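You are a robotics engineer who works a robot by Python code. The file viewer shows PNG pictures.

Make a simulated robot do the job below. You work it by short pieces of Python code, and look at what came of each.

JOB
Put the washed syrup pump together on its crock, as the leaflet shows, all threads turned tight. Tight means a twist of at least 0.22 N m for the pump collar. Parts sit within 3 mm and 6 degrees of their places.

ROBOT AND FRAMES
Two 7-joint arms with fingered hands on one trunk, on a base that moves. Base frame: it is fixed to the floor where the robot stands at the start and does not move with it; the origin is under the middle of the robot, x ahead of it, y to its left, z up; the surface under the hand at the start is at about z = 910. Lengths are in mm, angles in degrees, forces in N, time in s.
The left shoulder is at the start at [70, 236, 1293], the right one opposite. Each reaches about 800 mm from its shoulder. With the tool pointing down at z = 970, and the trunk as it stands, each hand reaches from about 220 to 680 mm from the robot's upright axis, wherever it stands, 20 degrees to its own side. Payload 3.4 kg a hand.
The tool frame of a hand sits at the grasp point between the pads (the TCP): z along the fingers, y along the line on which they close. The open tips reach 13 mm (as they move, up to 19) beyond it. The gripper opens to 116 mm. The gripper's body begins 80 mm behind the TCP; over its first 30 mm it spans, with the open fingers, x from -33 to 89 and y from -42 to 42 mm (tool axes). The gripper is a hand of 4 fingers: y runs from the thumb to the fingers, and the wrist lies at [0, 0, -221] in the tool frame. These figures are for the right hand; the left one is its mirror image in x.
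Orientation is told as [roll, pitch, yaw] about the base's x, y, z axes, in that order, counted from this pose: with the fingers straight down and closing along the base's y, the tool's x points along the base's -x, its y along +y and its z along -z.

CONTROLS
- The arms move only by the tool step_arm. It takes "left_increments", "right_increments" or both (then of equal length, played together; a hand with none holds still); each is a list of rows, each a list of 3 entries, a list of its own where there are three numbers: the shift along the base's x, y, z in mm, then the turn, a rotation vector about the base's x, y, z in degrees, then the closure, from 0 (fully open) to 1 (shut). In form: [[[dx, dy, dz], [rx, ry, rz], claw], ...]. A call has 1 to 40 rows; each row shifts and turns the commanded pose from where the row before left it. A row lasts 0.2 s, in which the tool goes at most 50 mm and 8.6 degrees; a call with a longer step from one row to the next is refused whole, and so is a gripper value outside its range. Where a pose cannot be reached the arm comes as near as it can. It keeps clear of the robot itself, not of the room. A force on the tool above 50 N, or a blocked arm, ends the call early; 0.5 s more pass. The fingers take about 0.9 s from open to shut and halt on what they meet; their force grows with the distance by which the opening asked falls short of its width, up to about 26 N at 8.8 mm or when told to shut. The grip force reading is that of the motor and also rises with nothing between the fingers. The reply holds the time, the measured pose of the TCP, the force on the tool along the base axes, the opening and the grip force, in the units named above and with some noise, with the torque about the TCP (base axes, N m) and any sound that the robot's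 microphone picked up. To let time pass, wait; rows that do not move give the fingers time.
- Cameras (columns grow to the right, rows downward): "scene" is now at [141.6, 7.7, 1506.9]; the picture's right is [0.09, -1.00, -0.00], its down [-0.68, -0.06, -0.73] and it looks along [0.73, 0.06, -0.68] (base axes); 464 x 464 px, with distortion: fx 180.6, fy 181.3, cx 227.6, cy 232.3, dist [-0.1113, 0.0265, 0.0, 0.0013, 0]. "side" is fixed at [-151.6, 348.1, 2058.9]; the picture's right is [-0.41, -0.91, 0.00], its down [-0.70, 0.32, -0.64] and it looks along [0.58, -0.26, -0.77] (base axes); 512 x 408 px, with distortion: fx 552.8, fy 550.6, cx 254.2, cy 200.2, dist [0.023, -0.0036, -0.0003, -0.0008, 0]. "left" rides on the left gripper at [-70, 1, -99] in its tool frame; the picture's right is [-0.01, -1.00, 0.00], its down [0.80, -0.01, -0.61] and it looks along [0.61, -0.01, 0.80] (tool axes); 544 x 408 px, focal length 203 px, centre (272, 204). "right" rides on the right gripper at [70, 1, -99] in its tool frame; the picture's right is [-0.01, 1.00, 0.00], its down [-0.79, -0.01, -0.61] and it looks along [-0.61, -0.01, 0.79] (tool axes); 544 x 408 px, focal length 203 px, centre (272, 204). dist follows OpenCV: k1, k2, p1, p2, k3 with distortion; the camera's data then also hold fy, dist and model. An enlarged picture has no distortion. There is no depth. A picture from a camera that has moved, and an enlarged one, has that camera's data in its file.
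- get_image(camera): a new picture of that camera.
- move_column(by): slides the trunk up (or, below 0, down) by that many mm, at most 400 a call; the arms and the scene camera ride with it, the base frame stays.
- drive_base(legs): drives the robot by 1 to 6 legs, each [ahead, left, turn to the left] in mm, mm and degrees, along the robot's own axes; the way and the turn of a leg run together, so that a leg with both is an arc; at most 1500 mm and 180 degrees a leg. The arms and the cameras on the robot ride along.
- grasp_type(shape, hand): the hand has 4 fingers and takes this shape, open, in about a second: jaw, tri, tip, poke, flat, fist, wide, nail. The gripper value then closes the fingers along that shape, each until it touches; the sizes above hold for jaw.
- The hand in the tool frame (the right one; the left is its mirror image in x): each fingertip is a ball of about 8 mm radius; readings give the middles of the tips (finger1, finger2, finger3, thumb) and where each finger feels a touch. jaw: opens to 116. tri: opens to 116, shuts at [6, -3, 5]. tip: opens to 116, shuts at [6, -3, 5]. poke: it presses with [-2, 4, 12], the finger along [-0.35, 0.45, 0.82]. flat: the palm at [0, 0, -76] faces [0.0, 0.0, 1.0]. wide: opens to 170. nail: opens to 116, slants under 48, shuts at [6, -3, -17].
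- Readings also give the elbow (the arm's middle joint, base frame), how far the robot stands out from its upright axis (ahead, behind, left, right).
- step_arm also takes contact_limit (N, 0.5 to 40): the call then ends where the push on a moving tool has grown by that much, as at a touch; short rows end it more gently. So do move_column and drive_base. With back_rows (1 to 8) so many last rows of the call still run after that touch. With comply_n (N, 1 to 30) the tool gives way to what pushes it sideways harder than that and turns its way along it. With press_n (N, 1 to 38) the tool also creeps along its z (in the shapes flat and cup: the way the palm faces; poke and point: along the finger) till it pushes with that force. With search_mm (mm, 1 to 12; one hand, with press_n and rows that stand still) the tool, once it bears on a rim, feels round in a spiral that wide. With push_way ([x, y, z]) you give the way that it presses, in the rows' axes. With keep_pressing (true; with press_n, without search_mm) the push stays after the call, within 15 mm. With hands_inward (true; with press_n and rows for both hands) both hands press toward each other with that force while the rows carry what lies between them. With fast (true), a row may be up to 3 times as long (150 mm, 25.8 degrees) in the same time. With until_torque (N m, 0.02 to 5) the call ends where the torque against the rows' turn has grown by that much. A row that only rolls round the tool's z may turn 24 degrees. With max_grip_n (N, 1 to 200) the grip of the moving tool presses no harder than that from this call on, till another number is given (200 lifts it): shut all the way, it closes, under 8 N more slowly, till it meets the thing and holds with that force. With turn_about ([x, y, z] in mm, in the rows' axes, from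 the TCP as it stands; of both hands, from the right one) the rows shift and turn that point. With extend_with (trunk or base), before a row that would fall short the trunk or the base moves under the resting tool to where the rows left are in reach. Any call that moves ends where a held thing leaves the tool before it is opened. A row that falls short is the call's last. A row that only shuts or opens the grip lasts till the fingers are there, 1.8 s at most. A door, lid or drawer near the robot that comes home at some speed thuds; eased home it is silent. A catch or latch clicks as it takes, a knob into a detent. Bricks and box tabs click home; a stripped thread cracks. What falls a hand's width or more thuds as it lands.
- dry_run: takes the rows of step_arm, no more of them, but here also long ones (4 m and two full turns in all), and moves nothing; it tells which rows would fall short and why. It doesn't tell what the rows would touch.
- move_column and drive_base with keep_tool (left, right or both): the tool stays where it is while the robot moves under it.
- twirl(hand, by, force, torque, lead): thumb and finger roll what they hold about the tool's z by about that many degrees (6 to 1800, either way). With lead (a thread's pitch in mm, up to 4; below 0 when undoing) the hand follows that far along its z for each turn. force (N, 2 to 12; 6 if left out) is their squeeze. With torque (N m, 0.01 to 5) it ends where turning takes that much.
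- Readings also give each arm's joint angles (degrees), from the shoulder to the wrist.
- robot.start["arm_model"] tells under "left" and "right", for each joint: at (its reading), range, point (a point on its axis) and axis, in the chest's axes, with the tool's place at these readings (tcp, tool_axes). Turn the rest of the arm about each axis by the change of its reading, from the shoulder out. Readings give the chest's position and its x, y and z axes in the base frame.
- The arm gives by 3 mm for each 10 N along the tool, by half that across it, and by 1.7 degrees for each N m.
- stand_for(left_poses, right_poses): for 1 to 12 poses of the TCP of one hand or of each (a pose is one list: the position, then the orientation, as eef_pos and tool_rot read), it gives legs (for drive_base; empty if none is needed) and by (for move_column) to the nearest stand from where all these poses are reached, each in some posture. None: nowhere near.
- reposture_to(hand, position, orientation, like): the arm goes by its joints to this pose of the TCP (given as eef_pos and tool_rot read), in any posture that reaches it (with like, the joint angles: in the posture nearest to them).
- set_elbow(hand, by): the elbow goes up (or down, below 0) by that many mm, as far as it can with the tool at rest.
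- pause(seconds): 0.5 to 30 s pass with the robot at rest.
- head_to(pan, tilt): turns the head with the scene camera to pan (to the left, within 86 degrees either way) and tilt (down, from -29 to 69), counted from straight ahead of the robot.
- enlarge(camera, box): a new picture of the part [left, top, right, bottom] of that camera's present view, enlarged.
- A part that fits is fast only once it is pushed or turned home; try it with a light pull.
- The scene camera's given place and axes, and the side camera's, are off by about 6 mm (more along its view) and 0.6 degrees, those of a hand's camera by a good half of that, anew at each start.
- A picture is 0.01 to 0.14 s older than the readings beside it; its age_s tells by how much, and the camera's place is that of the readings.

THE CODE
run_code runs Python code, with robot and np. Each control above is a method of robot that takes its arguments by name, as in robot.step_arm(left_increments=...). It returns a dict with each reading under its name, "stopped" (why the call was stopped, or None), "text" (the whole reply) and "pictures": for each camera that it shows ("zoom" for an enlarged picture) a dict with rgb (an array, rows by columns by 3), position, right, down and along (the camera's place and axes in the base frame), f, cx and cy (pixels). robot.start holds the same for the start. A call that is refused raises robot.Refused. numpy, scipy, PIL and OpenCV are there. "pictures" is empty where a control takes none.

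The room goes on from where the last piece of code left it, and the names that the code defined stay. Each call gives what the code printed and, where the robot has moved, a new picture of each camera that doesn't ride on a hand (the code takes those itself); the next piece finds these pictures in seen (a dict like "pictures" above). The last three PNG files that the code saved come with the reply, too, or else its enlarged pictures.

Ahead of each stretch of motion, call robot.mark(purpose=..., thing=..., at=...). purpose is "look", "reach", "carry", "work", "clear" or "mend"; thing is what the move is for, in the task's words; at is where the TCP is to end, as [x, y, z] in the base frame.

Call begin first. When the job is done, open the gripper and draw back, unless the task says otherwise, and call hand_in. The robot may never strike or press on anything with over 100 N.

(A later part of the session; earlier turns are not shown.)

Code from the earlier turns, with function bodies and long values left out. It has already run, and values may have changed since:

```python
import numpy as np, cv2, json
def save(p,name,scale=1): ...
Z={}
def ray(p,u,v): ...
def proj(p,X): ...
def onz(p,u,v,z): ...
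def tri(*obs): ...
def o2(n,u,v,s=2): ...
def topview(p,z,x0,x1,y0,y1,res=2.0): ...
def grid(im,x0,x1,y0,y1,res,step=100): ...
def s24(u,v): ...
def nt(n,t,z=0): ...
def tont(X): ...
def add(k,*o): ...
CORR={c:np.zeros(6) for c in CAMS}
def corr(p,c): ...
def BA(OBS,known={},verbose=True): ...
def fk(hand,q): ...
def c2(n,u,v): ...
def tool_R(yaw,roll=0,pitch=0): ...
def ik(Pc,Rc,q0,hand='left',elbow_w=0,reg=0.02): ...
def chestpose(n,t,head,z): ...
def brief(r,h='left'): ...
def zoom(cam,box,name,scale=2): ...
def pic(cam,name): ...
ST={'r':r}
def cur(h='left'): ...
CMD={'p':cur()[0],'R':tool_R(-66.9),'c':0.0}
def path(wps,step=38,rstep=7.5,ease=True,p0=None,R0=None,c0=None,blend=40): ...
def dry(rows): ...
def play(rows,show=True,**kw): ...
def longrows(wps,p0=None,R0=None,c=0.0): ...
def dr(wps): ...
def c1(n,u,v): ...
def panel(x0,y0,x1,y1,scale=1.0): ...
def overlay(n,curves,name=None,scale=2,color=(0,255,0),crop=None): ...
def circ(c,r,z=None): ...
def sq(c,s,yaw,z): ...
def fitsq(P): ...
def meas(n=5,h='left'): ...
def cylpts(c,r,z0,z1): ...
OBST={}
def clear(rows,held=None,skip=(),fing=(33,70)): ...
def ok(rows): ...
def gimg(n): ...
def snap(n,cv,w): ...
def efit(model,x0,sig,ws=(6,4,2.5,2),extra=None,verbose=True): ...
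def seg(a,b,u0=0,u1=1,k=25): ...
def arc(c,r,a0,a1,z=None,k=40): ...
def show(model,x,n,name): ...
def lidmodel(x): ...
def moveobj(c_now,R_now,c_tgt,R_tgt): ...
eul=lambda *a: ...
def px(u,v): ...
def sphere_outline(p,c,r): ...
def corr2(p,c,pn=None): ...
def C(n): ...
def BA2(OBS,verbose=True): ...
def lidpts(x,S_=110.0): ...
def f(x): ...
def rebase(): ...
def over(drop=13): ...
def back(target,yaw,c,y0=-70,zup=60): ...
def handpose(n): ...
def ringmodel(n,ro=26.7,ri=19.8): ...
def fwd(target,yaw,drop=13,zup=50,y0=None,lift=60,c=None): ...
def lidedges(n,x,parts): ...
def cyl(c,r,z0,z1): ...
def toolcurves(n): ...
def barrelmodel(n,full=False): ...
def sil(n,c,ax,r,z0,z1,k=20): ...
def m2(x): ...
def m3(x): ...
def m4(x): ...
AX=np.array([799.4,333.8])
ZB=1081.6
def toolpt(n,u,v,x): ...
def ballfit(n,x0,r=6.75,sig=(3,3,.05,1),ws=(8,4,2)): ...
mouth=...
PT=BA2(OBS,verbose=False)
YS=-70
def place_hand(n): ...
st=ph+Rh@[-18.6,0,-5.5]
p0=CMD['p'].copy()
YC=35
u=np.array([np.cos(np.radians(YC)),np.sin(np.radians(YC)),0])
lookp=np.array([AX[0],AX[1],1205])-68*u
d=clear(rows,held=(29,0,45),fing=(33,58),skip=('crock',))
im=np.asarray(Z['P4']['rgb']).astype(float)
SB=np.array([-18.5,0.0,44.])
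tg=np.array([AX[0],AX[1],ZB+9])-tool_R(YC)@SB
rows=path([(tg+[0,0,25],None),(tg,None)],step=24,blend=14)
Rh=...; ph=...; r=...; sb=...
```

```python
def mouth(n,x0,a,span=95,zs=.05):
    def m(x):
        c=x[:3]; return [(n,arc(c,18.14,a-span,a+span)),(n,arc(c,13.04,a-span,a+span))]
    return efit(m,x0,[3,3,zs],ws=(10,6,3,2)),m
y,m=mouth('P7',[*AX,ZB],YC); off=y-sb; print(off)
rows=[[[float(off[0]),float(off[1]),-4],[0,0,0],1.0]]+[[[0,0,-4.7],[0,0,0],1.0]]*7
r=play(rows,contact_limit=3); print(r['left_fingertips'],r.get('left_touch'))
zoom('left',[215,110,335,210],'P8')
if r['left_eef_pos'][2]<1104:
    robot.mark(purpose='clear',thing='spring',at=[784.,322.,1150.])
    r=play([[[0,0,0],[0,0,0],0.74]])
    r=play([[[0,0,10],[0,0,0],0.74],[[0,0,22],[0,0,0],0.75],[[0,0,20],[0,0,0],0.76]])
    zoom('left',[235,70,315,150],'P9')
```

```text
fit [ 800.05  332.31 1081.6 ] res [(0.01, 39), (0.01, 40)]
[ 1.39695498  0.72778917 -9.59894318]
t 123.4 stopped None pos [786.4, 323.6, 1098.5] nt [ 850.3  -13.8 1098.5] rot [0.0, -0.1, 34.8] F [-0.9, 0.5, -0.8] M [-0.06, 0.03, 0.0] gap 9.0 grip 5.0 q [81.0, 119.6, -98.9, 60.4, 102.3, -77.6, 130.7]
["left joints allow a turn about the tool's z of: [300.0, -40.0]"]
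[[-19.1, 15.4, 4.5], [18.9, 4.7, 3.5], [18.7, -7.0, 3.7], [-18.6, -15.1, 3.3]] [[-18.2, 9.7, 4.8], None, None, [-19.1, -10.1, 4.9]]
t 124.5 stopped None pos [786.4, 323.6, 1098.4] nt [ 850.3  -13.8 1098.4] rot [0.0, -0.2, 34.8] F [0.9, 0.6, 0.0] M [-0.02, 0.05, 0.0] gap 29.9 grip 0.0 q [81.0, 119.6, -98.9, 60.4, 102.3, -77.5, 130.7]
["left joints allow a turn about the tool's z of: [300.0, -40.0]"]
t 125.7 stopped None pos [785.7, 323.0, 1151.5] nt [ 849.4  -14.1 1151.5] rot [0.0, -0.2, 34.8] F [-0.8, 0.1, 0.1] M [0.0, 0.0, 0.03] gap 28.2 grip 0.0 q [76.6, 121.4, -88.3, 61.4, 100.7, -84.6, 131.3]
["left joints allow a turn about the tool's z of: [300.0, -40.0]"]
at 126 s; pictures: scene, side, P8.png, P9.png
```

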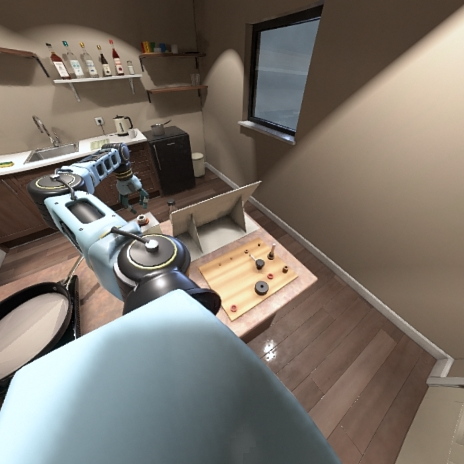

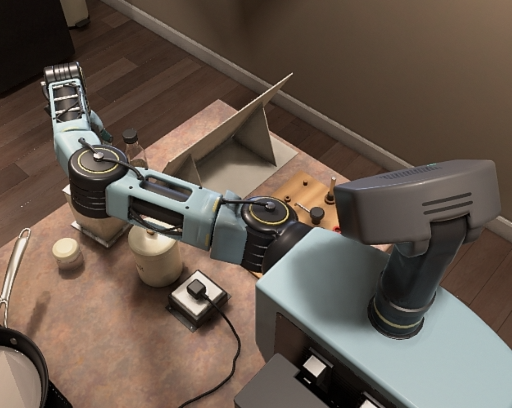

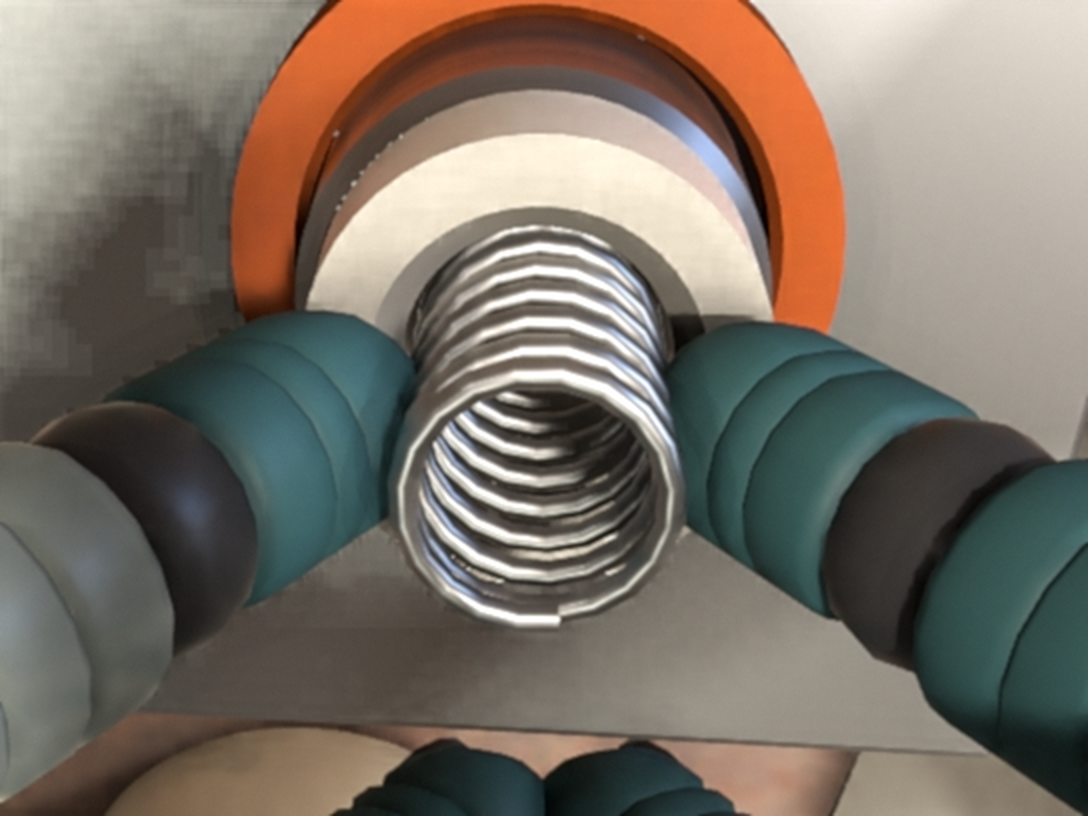

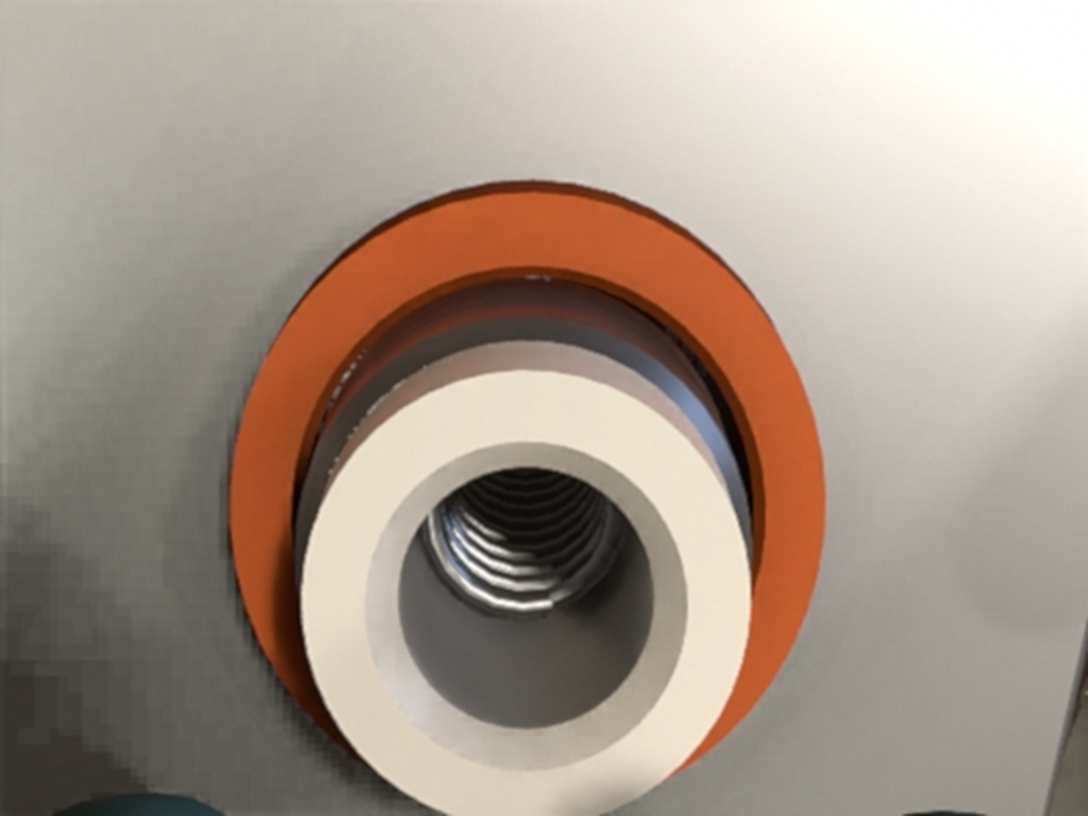

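```python
sc_=onz(*c2('P9',527,612),1050); 
for zt in (1060,1055,1050,1045): print(zt, np.linalg.norm(onz(*c2('P9',527,615),zt)[:2]-AX).round(1))
ps=PT['stem top']; rebase(); YS=-40
tgt=np.array([ps[0],ps[1],1042])-tool_R(YS)@[-18.7,0,0]
w=over()
rows=path([(w[0]+[0,0,5],tool_R(25),0.76),(w[1],tool_R(5),0.76),(nt(560,-230,1200),tool_R(-17),0.76),(tgt+nt(4,14,55),tool_R(YS+2),0.76),(tgt,tool_R(YS),0.76)],step=38,blend=40)
d=clear(rows,fing=(33,60))
if ok(rows) and d>12:
    robot.mark(purpose='reach',thing='piston',at=[float(tgt[0]),float(tgt[1]),1005.])
    r=play(rows); print(r['left_fingertips'],r['left_elbow']); zoom('left',[225,85,325,185],'Q1')
    overlay('Q1',[circ(ps,4),circ(ps,5.5,ps[2]-1.5),circ(ps,9.8,948),circ(ps,5.5,948)],'Q1.png')
```

```text
1060 5.0
1055 6.5
1050 8.0
1045 9.5
clearance {'leaflet': (29, 7), 'piston': (18, 19), 'crock': (62, 0)}
20 every row is in reach
t 130.3 stopped None pos [597.6, -210.5, 1039.0] nt [ 465.6 -429.7 1039. ] rot [0.0, 0.0, -39.6] F [0.4, -0.3, -0.7] M [-0.04, 0.04, -0.02] gap 28.2 grip 0.1 q [63.3, 62.8, -73.1, 85.6, 78.5, -81.9, 139.2]
["left joints allow a turn about the tool's z of: [310.0, -30.0]"]
[[-18.7, 22.2, 5.0], [18.6, 21.5, 4.9], [19.1, -22.2, 4.3], [-17.5, -22.5, 3.7]] [560.8, 92.3, 1310.3]
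at 130 s; pictures: scene, side, Q1.png
```

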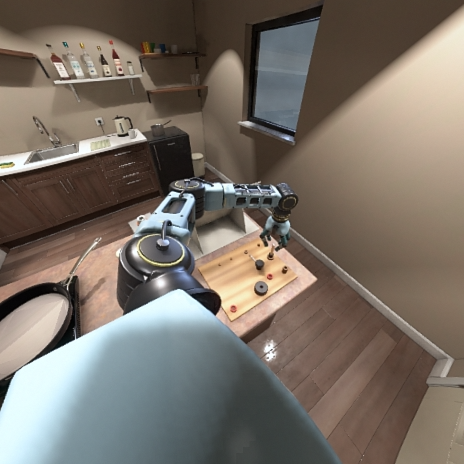

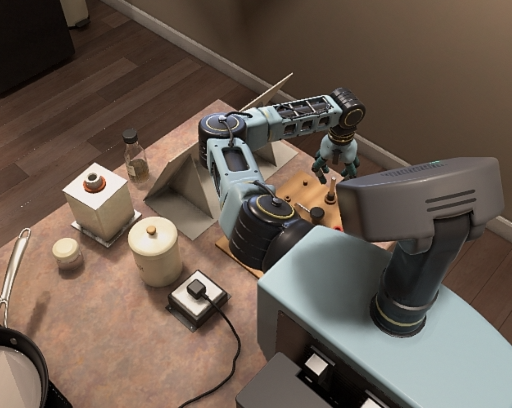

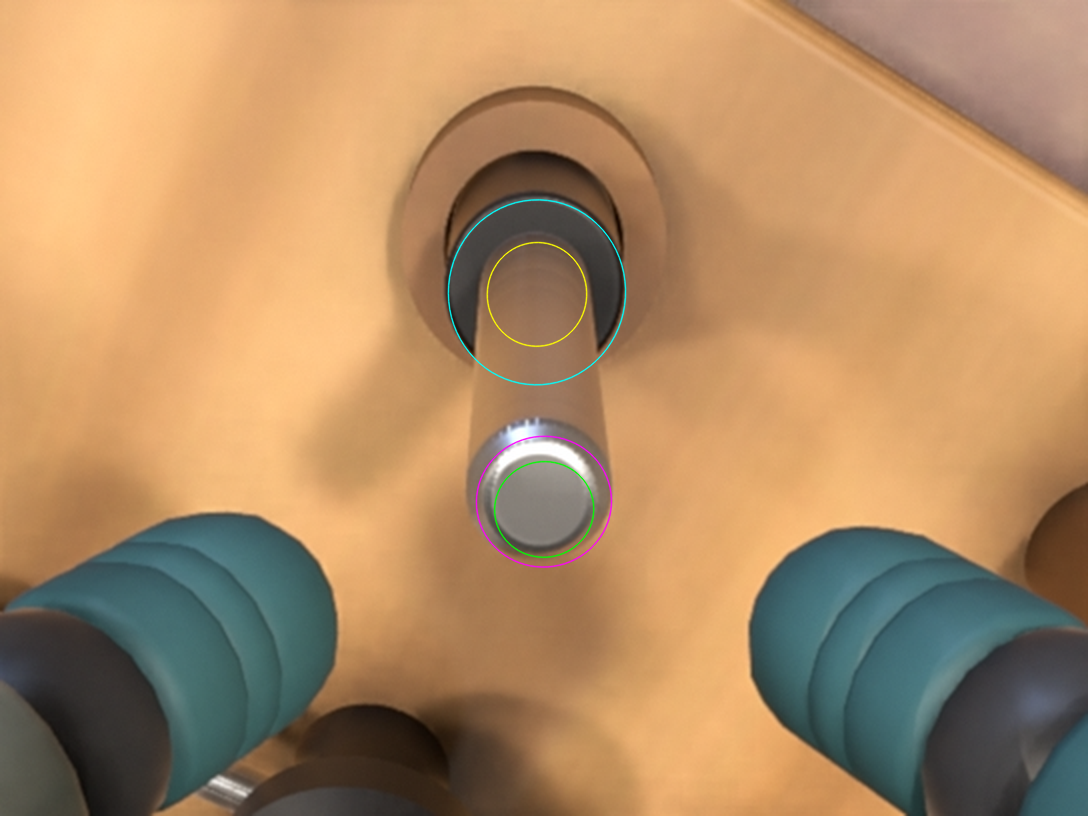

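```python
s0=onz(*c2('Q1',541,503),1010.3); print(s0)
place_hand('Q1')
tgt=s0+[0,0,-13]-tool_R(YS)@[-18.6,0,4.5]
r=play(path([(tgt+[0,0,16],tool_R(YS),0.78),(tgt,tool_R(YS),0.8)],step=14,blend=4))
zoom('left',[225,120,325,210],'Q2')
def stemmodel(n):
    mk=toolcurves(n)
    def m(x):
        a,c,R=mk(x)
        return [a(6.0,110,250,3.0)]+sil(n,c,R[:,2],6.0,x[5],50)+[a(9.9,120,240,63.5)]+[a(4.0,-80,80,0.1)]
    return m
ph,Rh=handpose('Q2'); x0=Rh.T@(s0-ph); print(x0)
m=stemmodel('Q2'); xs=efit(m,[*x0,0,0,8],[2,2,.7,.4,.4,.001],ws=(12,8,4,2)); show(m,xs,'Q2','Q2.png')
```

```text
[ 613.79904428 -224.04217557 1010.3       ]
t 131.8 stopped None pos [601.3, -210.5, 1003.5] nt [ 469.  -431.2 1003.5] rot [0.0, 0.1, -40.1] F [0.3, -1.0, -0.3] M [0.0, 0.01, 0.01] gap 24.4 grip 0.0 q [60.0, 60.3, -74.0, 81.6, 77.0, -77.7, 137.4]
["left joints allow a turn about the tool's z of: [310.0, -30.0]"]
[-18.16058352  -1.09268516  -7.62915378]
fit [-17.67  -0.25  -9.17   0.1    0.59   8.  ] res [(0.11, 20), (0.15, 19), (0.27, 17), (0.11, 19), (0.93, 17)]
at 132 s; pictures: scene, side, Q2.png
```

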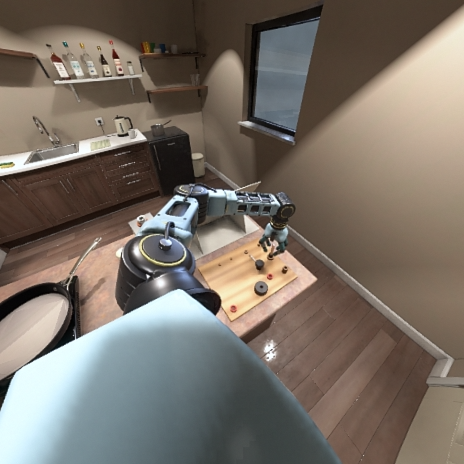

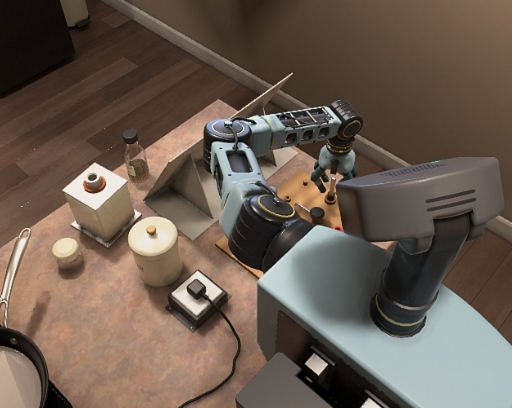

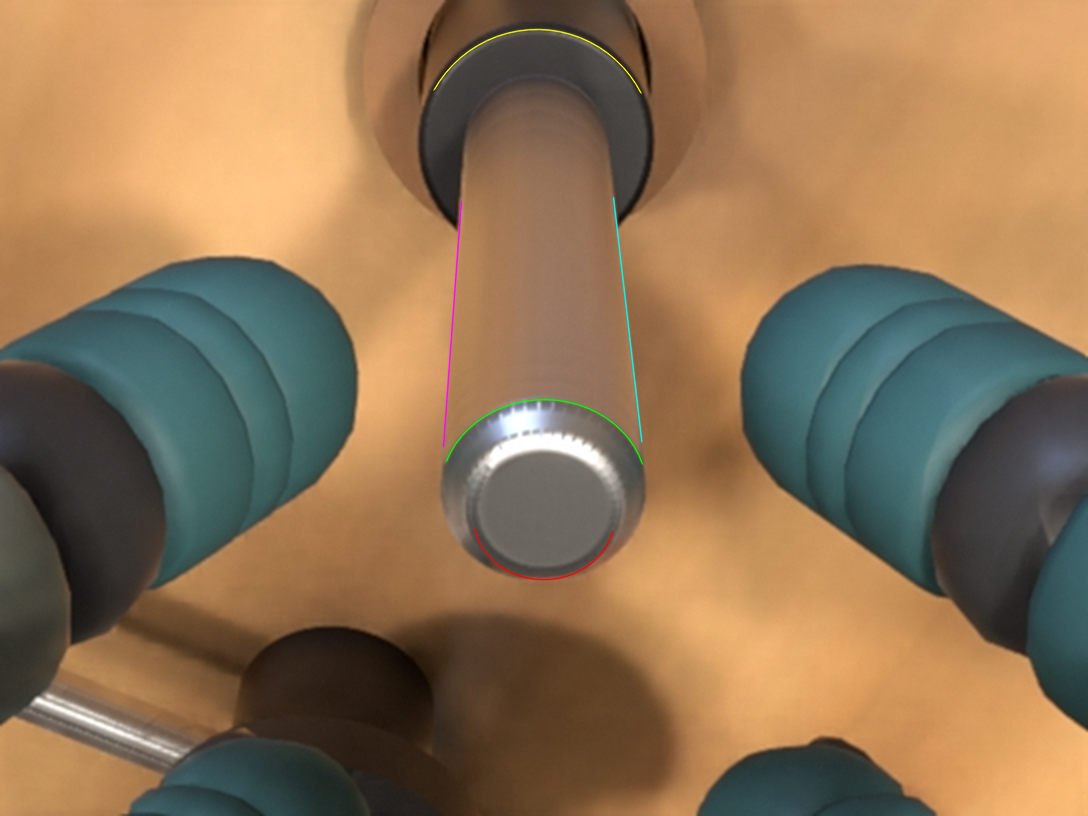

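```python
r=play([[[0,0,0],[0,0,0],1.0]],max_grip_n=7); print(r['left_fingertips'],r.get('left_touch'))
robot.mark(purpose='carry',thing='piston',at=[float(AX[0]-18),float(AX[1]+3),1128.])
r=play([[[0,0,0],[0,0,0],1.0],[[0,0,4],[0,0,0],1.0],[[0,0,9],[0,0,0],1.0],[[0,0,10],[0,0,0],1.0]]); print(r['left_fingertips'],r.get('left_touch'))
zoom('left',[225,110,325,210],'Q3')
m=stemmodel('Q3'); xs=efit(m,[*xs[:5],25],[2,2,.7,2,2,.001],ws=(12,8,4,2)); show(m,xs,'Q3','Q3.png')
```

```text
t 133.1 stopped None pos [601.2, -210.5, 1003.5] nt [ 468.9 -431.1 1003.5] rot [0.0, 0.1, -40.1] F [0.0, -0.1, 0.5] M [-0.01, -0.01, -0.03] gap 3.1 grip 3.7 q [60.0, 60.3, -74.0, 81.7, 77.0, -77.6, 137.4]
["left joints allow a turn about the tool's z of: [310.0, -30.0]"]
[[-19.3, 11.4, 4.3], [19.4, 5.8, 3.7], [18.8, -6.9, 4.2], [-17.8, -11.3, 5.3]] [[-16.9, 5.5, 5.4], None, None, [-17.9, -4.7, 4.9]]
t 134.6 stopped None pos [600.1, -212.6, 1025.8] nt [ 467.1 -432.6 1025.8] rot [0.0, 0.1, -40.1] F [-0.6, 0.4, -0.8] M [-0.01, 0.02, 0.0] gap 5.3 grip 5.6 q [63.7, 61.8, -75.5, 83.8, 78.7, -79.8, 138.2]
["left joints allow a turn about the tool's z of: [310.0, -30.0]"]
[[-19.3, 11.4, 4.3], [19.4, 5.8, 3.7], [19.7, -5.5, 3.8], [-17.7, -11.6, 3.9]] [[-16.9, 7.1, 4.8], None, None, [-18.0, -4.4, 4.5]]
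fit [-14.91   0.49  -5.77   1.65  -0.83  25.  ] res [(0.45, 17), (0.59, 7), (0.41, 14), (0.06, 19), (0.23, 18)]
at 135 s; pictures: scene, side, Q3.png
```

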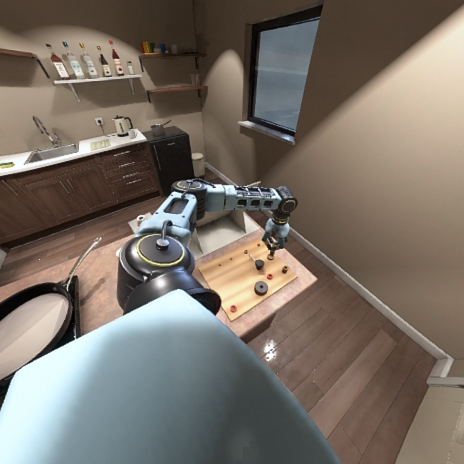

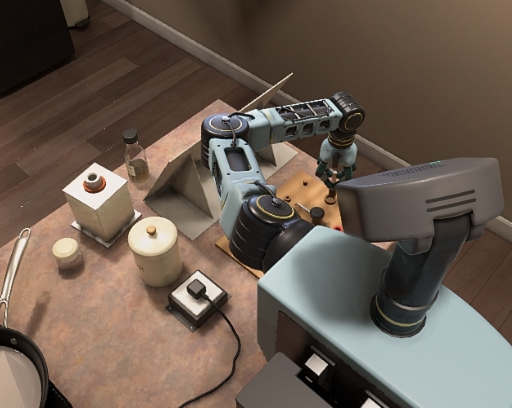

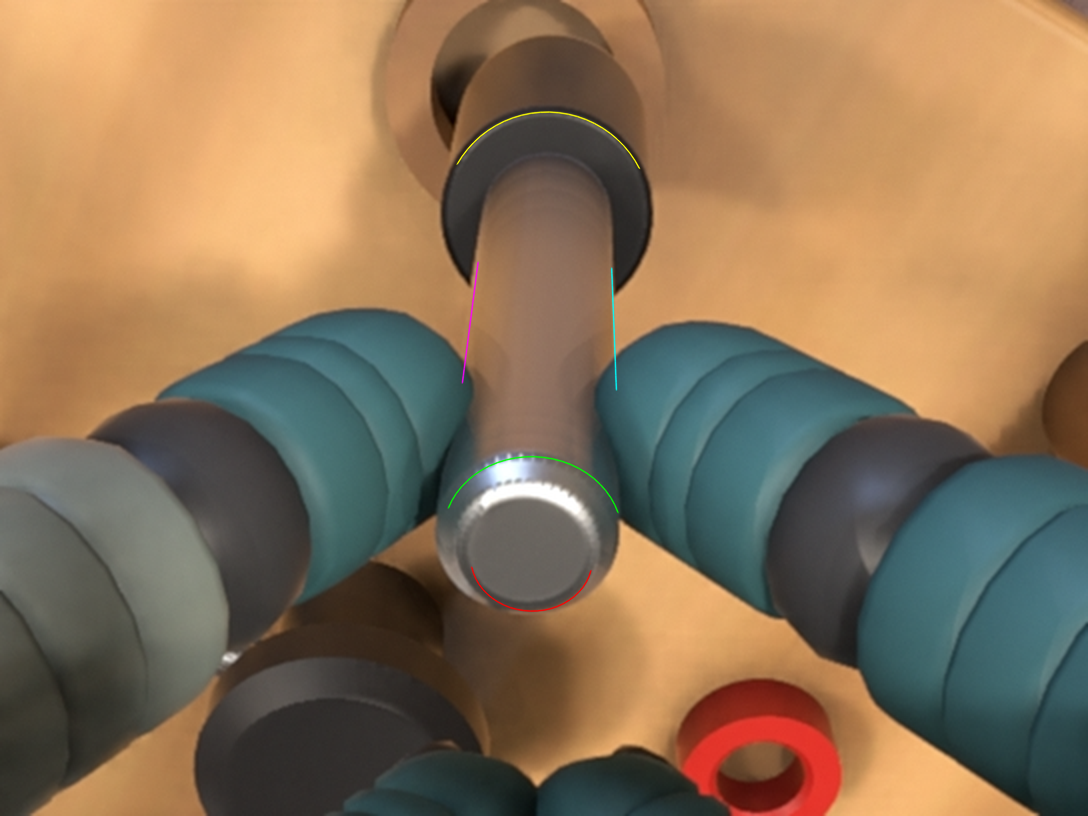

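```python
OBST.pop('piston',None); rebase(); p0=CMD['p'].copy(); YC=-25
PB=np.array([-17.0,-1.8,81.])
tg=np.array([AX[0],AX[1],ZB+14])-tool_R(YC)@PB
rows=path([(p0+[0,0,50],None),(nt(545,-230,1225),tool_R(-36)),(nt(640,-82,1250),tool_R(-32)),(nt(740,-40,1245),tool_R(-28)),(tg+[0,0,32],tool_R(YC)),(tg,tool_R(YC))],step=30,blend=36)
d=clear(rows,held=(29,0,83),fing=(33,58),skip=('crock',))
if ok(rows) and d>12:
    r=play(rows); print(r['left_fingertips'],r.get('left_touch'))
    zoom('left',[215,85,335,210],'Q4'); zoom('scene',[115,180,165,230],'s24')
```

```text
clearance {'leaflet': (24, 17), 'head': (17, 0)}
27 every row is in reach
t 140.5 stopped None pos [785.3, 342.5, 1175.5] nt [ 856.7    3.9 1175.5] rot [-0.1, 0.1, -25.2] F [-0.7, 1.2, -1.6] M [0.01, 0.02, 0.01] gap 3.4 grip 7.4 q [82.2, 121.3, -84.3, 57.3, 94.0, -91.4, 67.9]
["left joints allow a turn about the tool's z of: [240.0, -100.0]"]
[[-19.3, 11.4, 4.3], [19.4, 5.8, 3.7], [19.2, -6.5, 4.3], [-17.9, -11.5, 5.3]] [[-17.2, 7.5, 5.0], None, None, [-17.6, -5.2, 5.4]]
at 141 s; pictures: scene, side, Q4.png, s24.png
```

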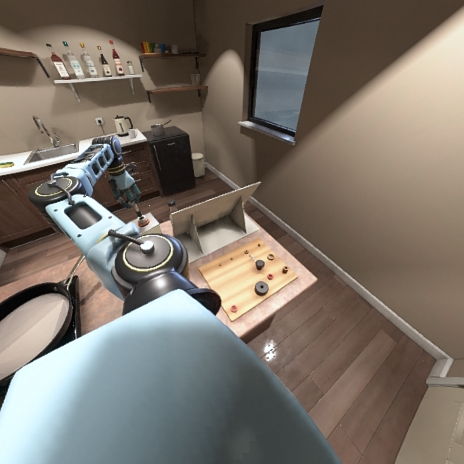

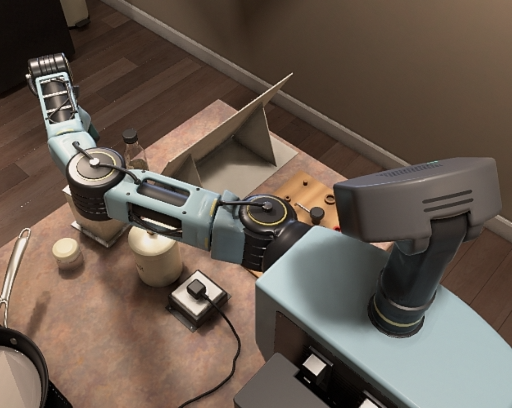

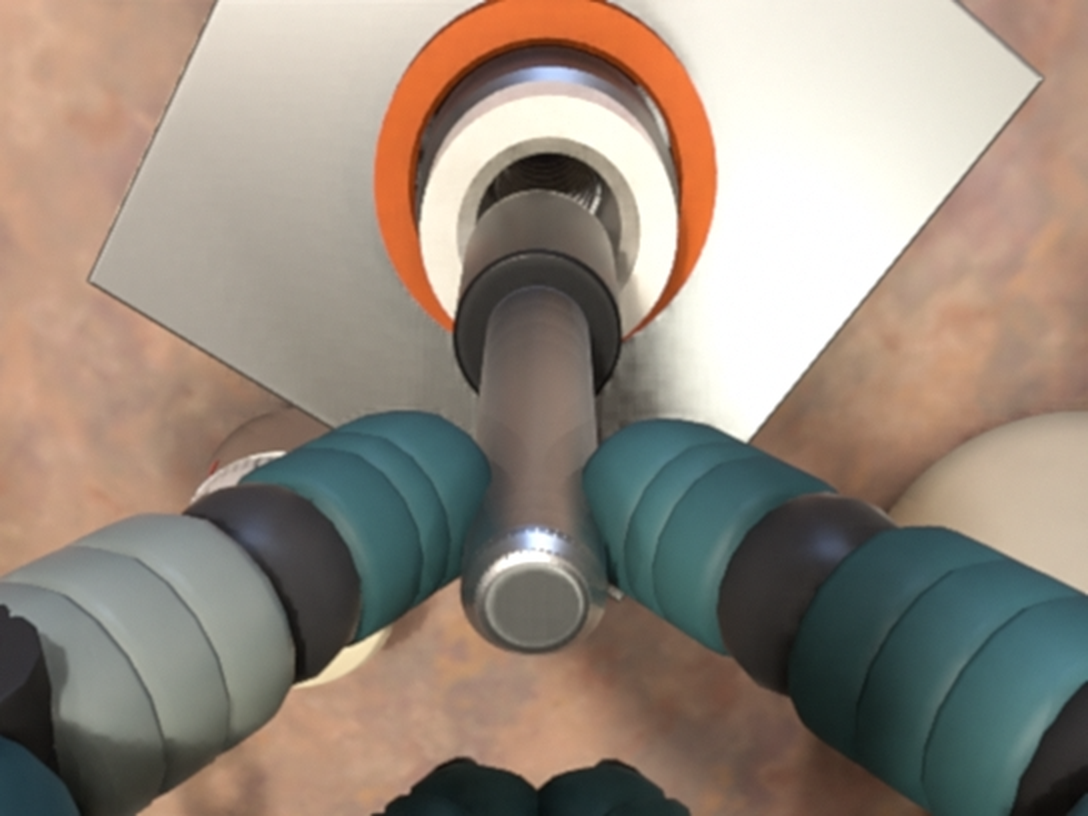

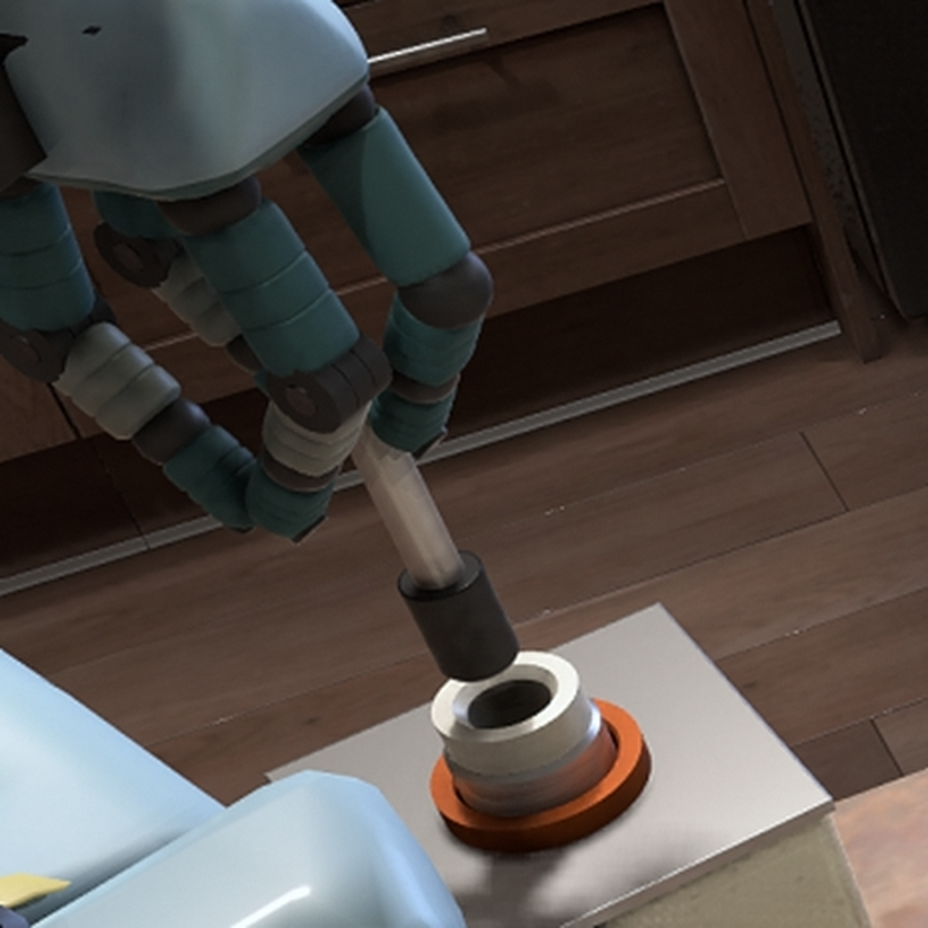

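```python
def axisframe(tx,ty):
    ax=np.array([np.tan(np.radians(tx)),np.tan(np.radians(ty)),1]); ax/=np.linalg.norm(ax); e1=np.cross([0,1,0],ax); e1/=np.linalg.norm(e1); return np.stack([e1,np.cross(ax,e1),ax],1)
def warc(n,c,R,r,a0,a1,dz=0,k=30):
    t=np.radians(np.linspace(a0,a1,k)); return (n,c+np.stack([r*np.cos(t),r*np.sin(t),0*t+dz],1)@R.T)
I3=np.eye(3); SA=np.degrees(np.arctan2(*(Z['s24']['position'][:2]-AX)[::-1]))
def shift(n,x): p=C(n); return p['right']*x[0]+p['down']*x[1]
def m(x):
    c=x[:3]; R=axisframe(x[3],x[4]); mo=np.array([x[5],x[6],ZB]); sh=shift('s24',x[7:9]); a=YC
    o=[warc('Q4',c,R,9.9,a-60,a+60,x[9]),warc('Q4',c,R,9.9,a+75,a+115,25.5),warc('Q4',c,R,9.9,a-115,a-75,25.5),warc('Q4',c,R,9.4,a-60,a+60,26.2),warc('Q4',c,R,3.7,0,360,x[10])]+sil('Q4',c,R[:,2],6,35,60)
    o+=[warc('Q4',mo,I3,18.14,a-110,a+110),warc('Q4',mo,I3,13.04,a-100,a+100)]
    o+=sil('s24',c+sh,R[:,2],9.9,3,23)+sil('s24',c+sh,R[:,2],6,34,58)+[warc('s24',c+sh,R,9.9,SA-60,SA+60,x[9])]
    o+=[warc('s24',mo+sh,I3,18.14,SA-100,SA+150,k=50),warc('s24',mo+sh,I3,13.04,SA-100,SA+130,k=40)]
    return o
ph,Rh=handpose('Q4'); pb=ph+Rh@[-16,-0.5,81]
x=efit(m,[*pb,0,0,*AX,0,0,0.8,89],[3,3,2,3,3,3,3,2,2,.5,1],ws=(10,6,3,2,2))
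show(m,x,'Q4','o1.png'); show(m,x,'s24','o2.png'); print('offset',(x[5:7]-x[:2]).round(2),'gap',x[2]-ZB,'in tool',Rh.T@(x[:3]-ph))
xp=x.copy()
```

```text
fit [ 7.99830e+02  3.35120e+02  1.09628e+03  1.10000e-01  8.70000e-01
  7.99460e+02  3.33530e+02  4.40000e-01  1.11000e+00 -1.54000e+00
  8.80200e+01] res [(0.21, 27), (0.27, 30), (0.23, 30), (0.8, 19), (0.23, 20), (0.29, 19), (0.27, 12), (0.02, 28), (0.26, 30), (0.52, 20), (0.98, 20), (0.18, 20), (0.16, 20), (0.37, 30), (0.22, 49), (0.03, 38)]
offset [-0.36 -1.59] gap 14.682516079800735 in tool [-17.24313488  -0.53325788  79.56144211]
at 141 s; pictures: o1.png, o2.png
```

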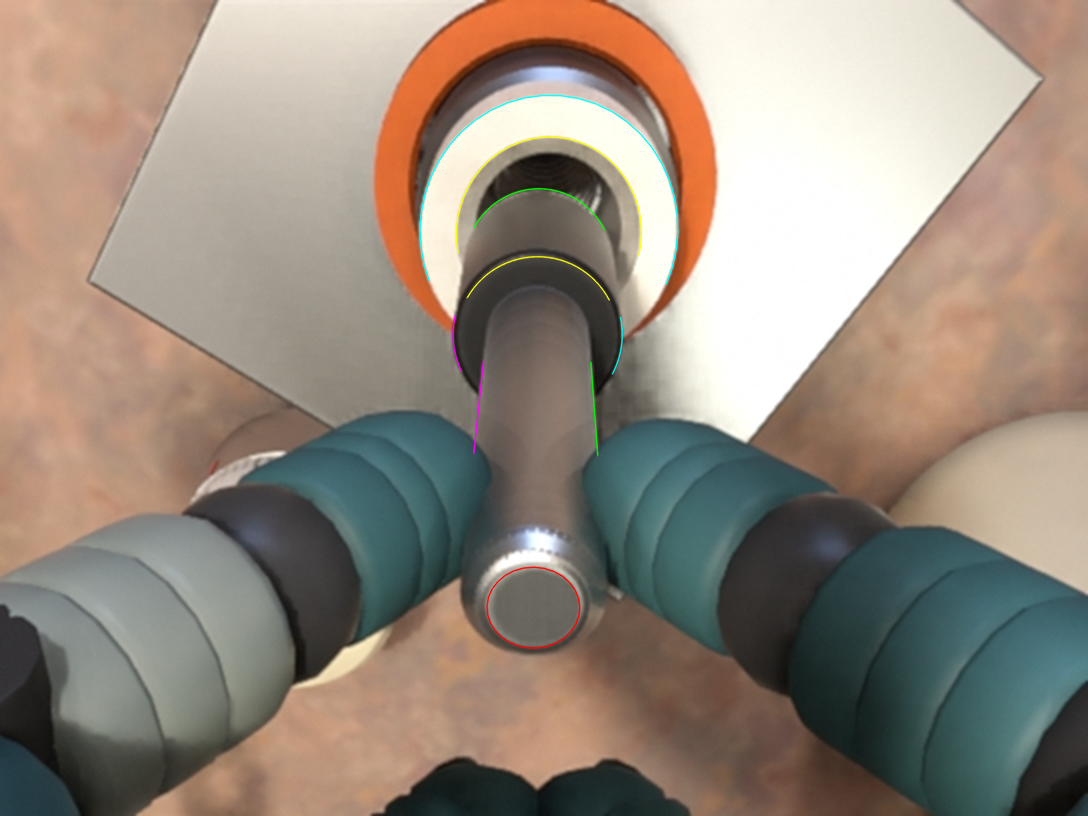

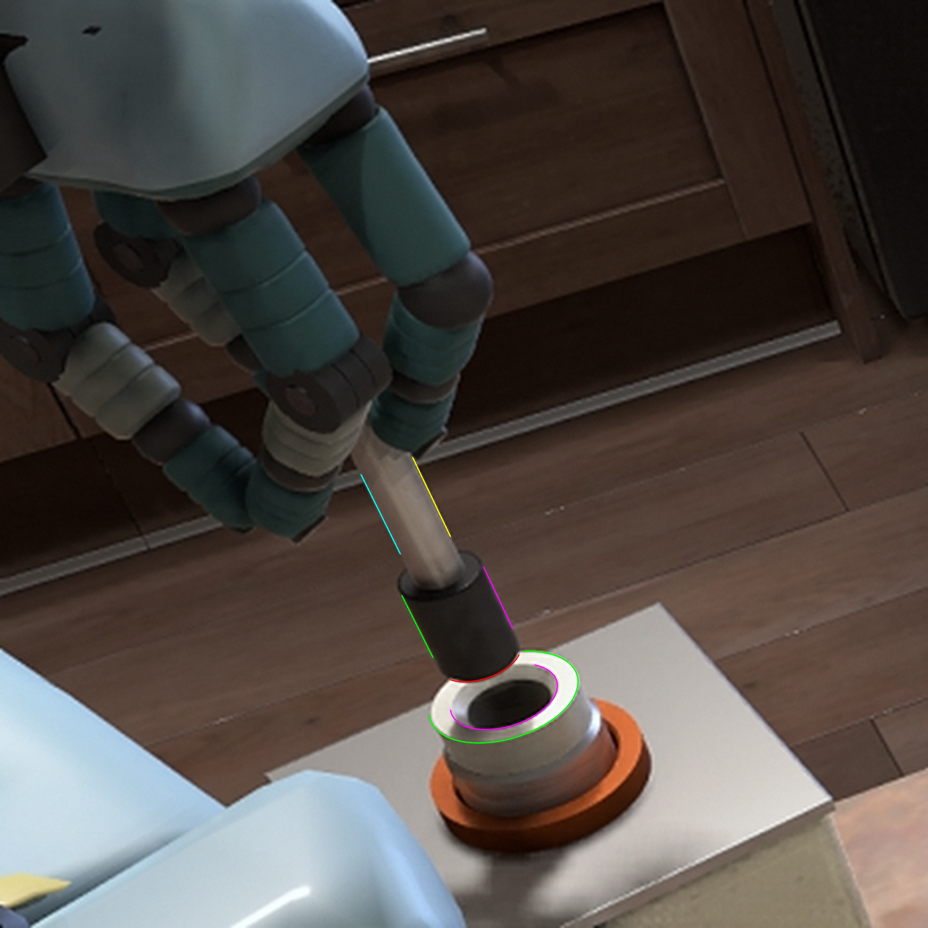

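```python
rows=[[[-0.3,-1.7,-5],[0,0,0],1.0]]+[[[0,0,-4.5],[0,0,0],1.0]]*11
r=play(rows,contact_limit=3); print(r['left_fingertips'],r.get('left_touch'))
zoom('left',[215,100,335,215],'Q5'); zoom('scene',[115,185,165,235],'s25')
```

```text
t 143.4 stopped stopped in row 12 (left hand): the force on the tool changed by as much as was asked; the commanded pose now lies on the row's line, as far along as the tool got pos [785.3, 342.4, 1132.5] nt [ 856.7    3.9 1132.5] rot [-0.1, 0.0, -25.2] F [0.4, -0.9, 0.7] M [0.02, -0.01, -0.01] gap 3.4 grip 6.8 q [86.0, 121.1, -93.1, 58.1, 95.3, -85.5, 68.3]
["left joints allow a turn about the tool's z of: [240.0, -100.0]", "stopped in row 12 (left hand): the force on the tool changed by as much as was asked; the commanded pose now lies on the row's line, as far along as the tool got"]
[[-19.3, 11.4, 4.3], [19.4, 5.8, 3.7], [19.2, -6.5, 4.3], [-17.9, -11.5, 5.3]] [[-17.1, 7.3, 4.9], None, None, [-16.7, -4.5, 4.9]]
at 143 s; pictures: scene, side, Q5.png, s25.png
```

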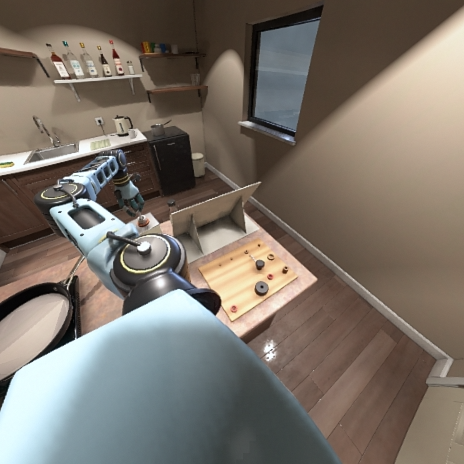

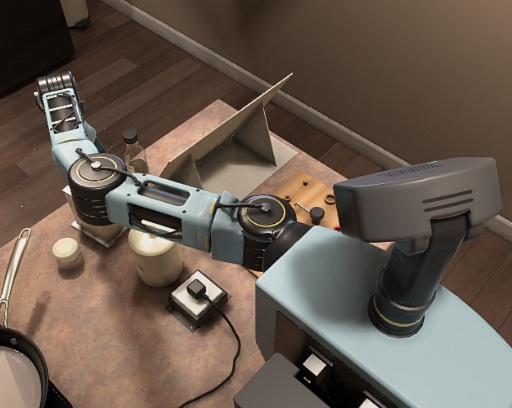

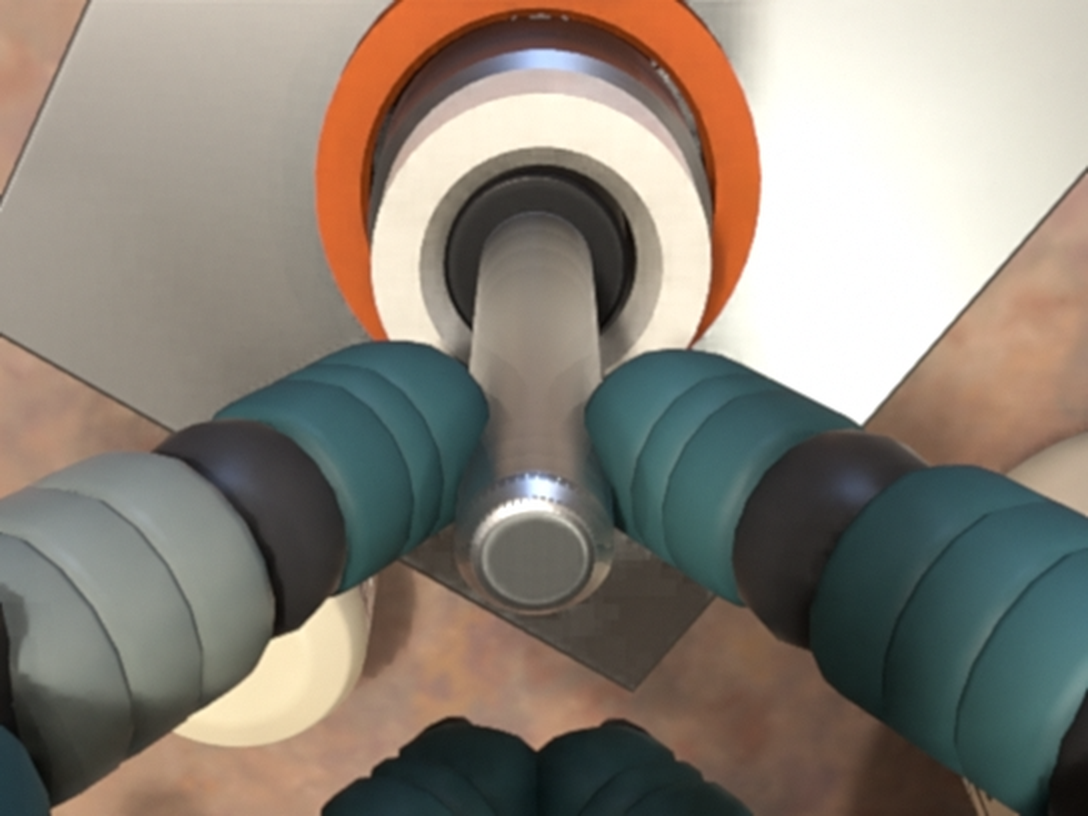

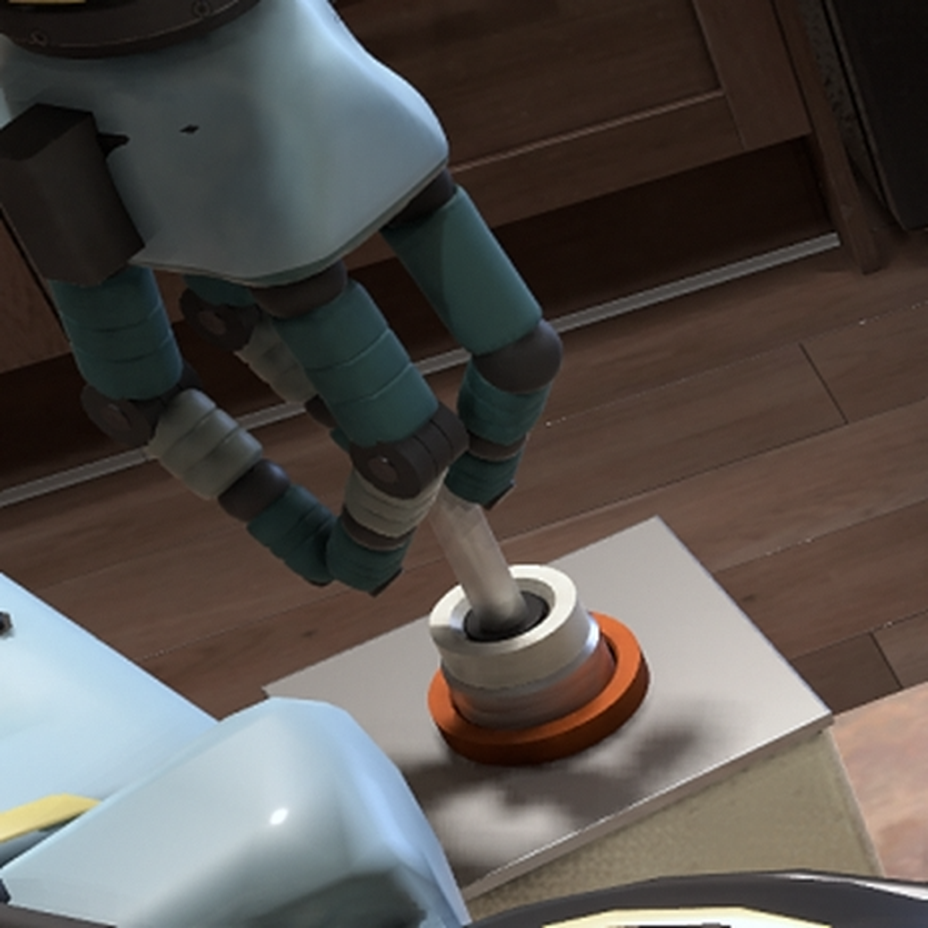

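```python
robot.mark(purpose='clear',thing='piston',at=[785.,342.,1185.])
r=robot.grasp_type(shape='jaw',hand='left'); ST['r']=r; CMD['c']=0.0; brief(r)
zoom('left',[215,100,335,215],'Q6'); zoom('scene',[115,185,165,235],'s26')
OBST['crock']=np.concatenate([cylpts(AX.tolist()+[0],19,1050,1082),cylpts(AX.tolist()+[0],6,1082,1142)])
co=PT['collar']; rebase(); p0=CMD['p'].copy(); YS=-66.7
w=over()
rows=path([(p0+[0,0,48],None,0.05),(w[0]+[0,0,12],tool_R(-30),0.15),(w[1],tool_R(-42),0.25),(w[2]+nt(-10,-10),tool_R(-54),0.33),([co[0],co[1],1050],tool_R(YS),0.36),([co[0],co[1],988],tool_R(YS),0.38)],step=38,blend=34)
d=clear(rows,fing=(33,70),skip=('crock',)); clear(rows[1:3],fing=(33,70))
if ok(rows) and d>12:
    robot.mark(purpose='reach',thing='pump collar',at=[float(co[0]),float(co[1]),942.])
    r=play(rows); print(r['left_fingertips']); zoom('left',[195,95,355,215],'C1'); zoom('side',[60,140,130,210],'s27')
    overlay('C1',[circ(co,26),circ(co,6.5),circ(co,26,921)],'C1.png')
```

```text
t 144.3 stopped None pos [784.8, 343.7, 1133.2] nt [ 856.7    5.2 1133.2] rot [-0.1, 0.1, -25.2] F [-0.1, -0.4, -0.3] M [0.01, 0.01, 0.03] gap 114.6 grip 0.1 q [86.0, 121.2, -93.1, 58.1, 95.3, -85.6, 68.3]
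clearance {'leaflet': (28, 9), 'head': (26, 21)}
clearance {'crock': (0, 0)}
22 every row is in reach
t 150.0 stopped None pos [465.6, -139.6, 986.7] nt [ 372.4 -312.4  986.7] rot [-0.1, 0.2, -66.6] F [0.2, 0.5, -0.3] M [-0.01, 0.01, 0.02] gap 73.2 grip 0.1 q [63.3, 71.1, -90.8, 117.0, 69.7, -71.1, 139.6]
["left joints allow a turn about the tool's z of: [310.0, -30.0]"]
[[-18.9, 43.9, 4.4], [18.9, 44.6, 4.8], [18.9, -45.1, 4.8], [-19.2, -43.8, 5.2]]
at 150 s; pictures: scene, side, s26.png, s27.png, C1.png
```

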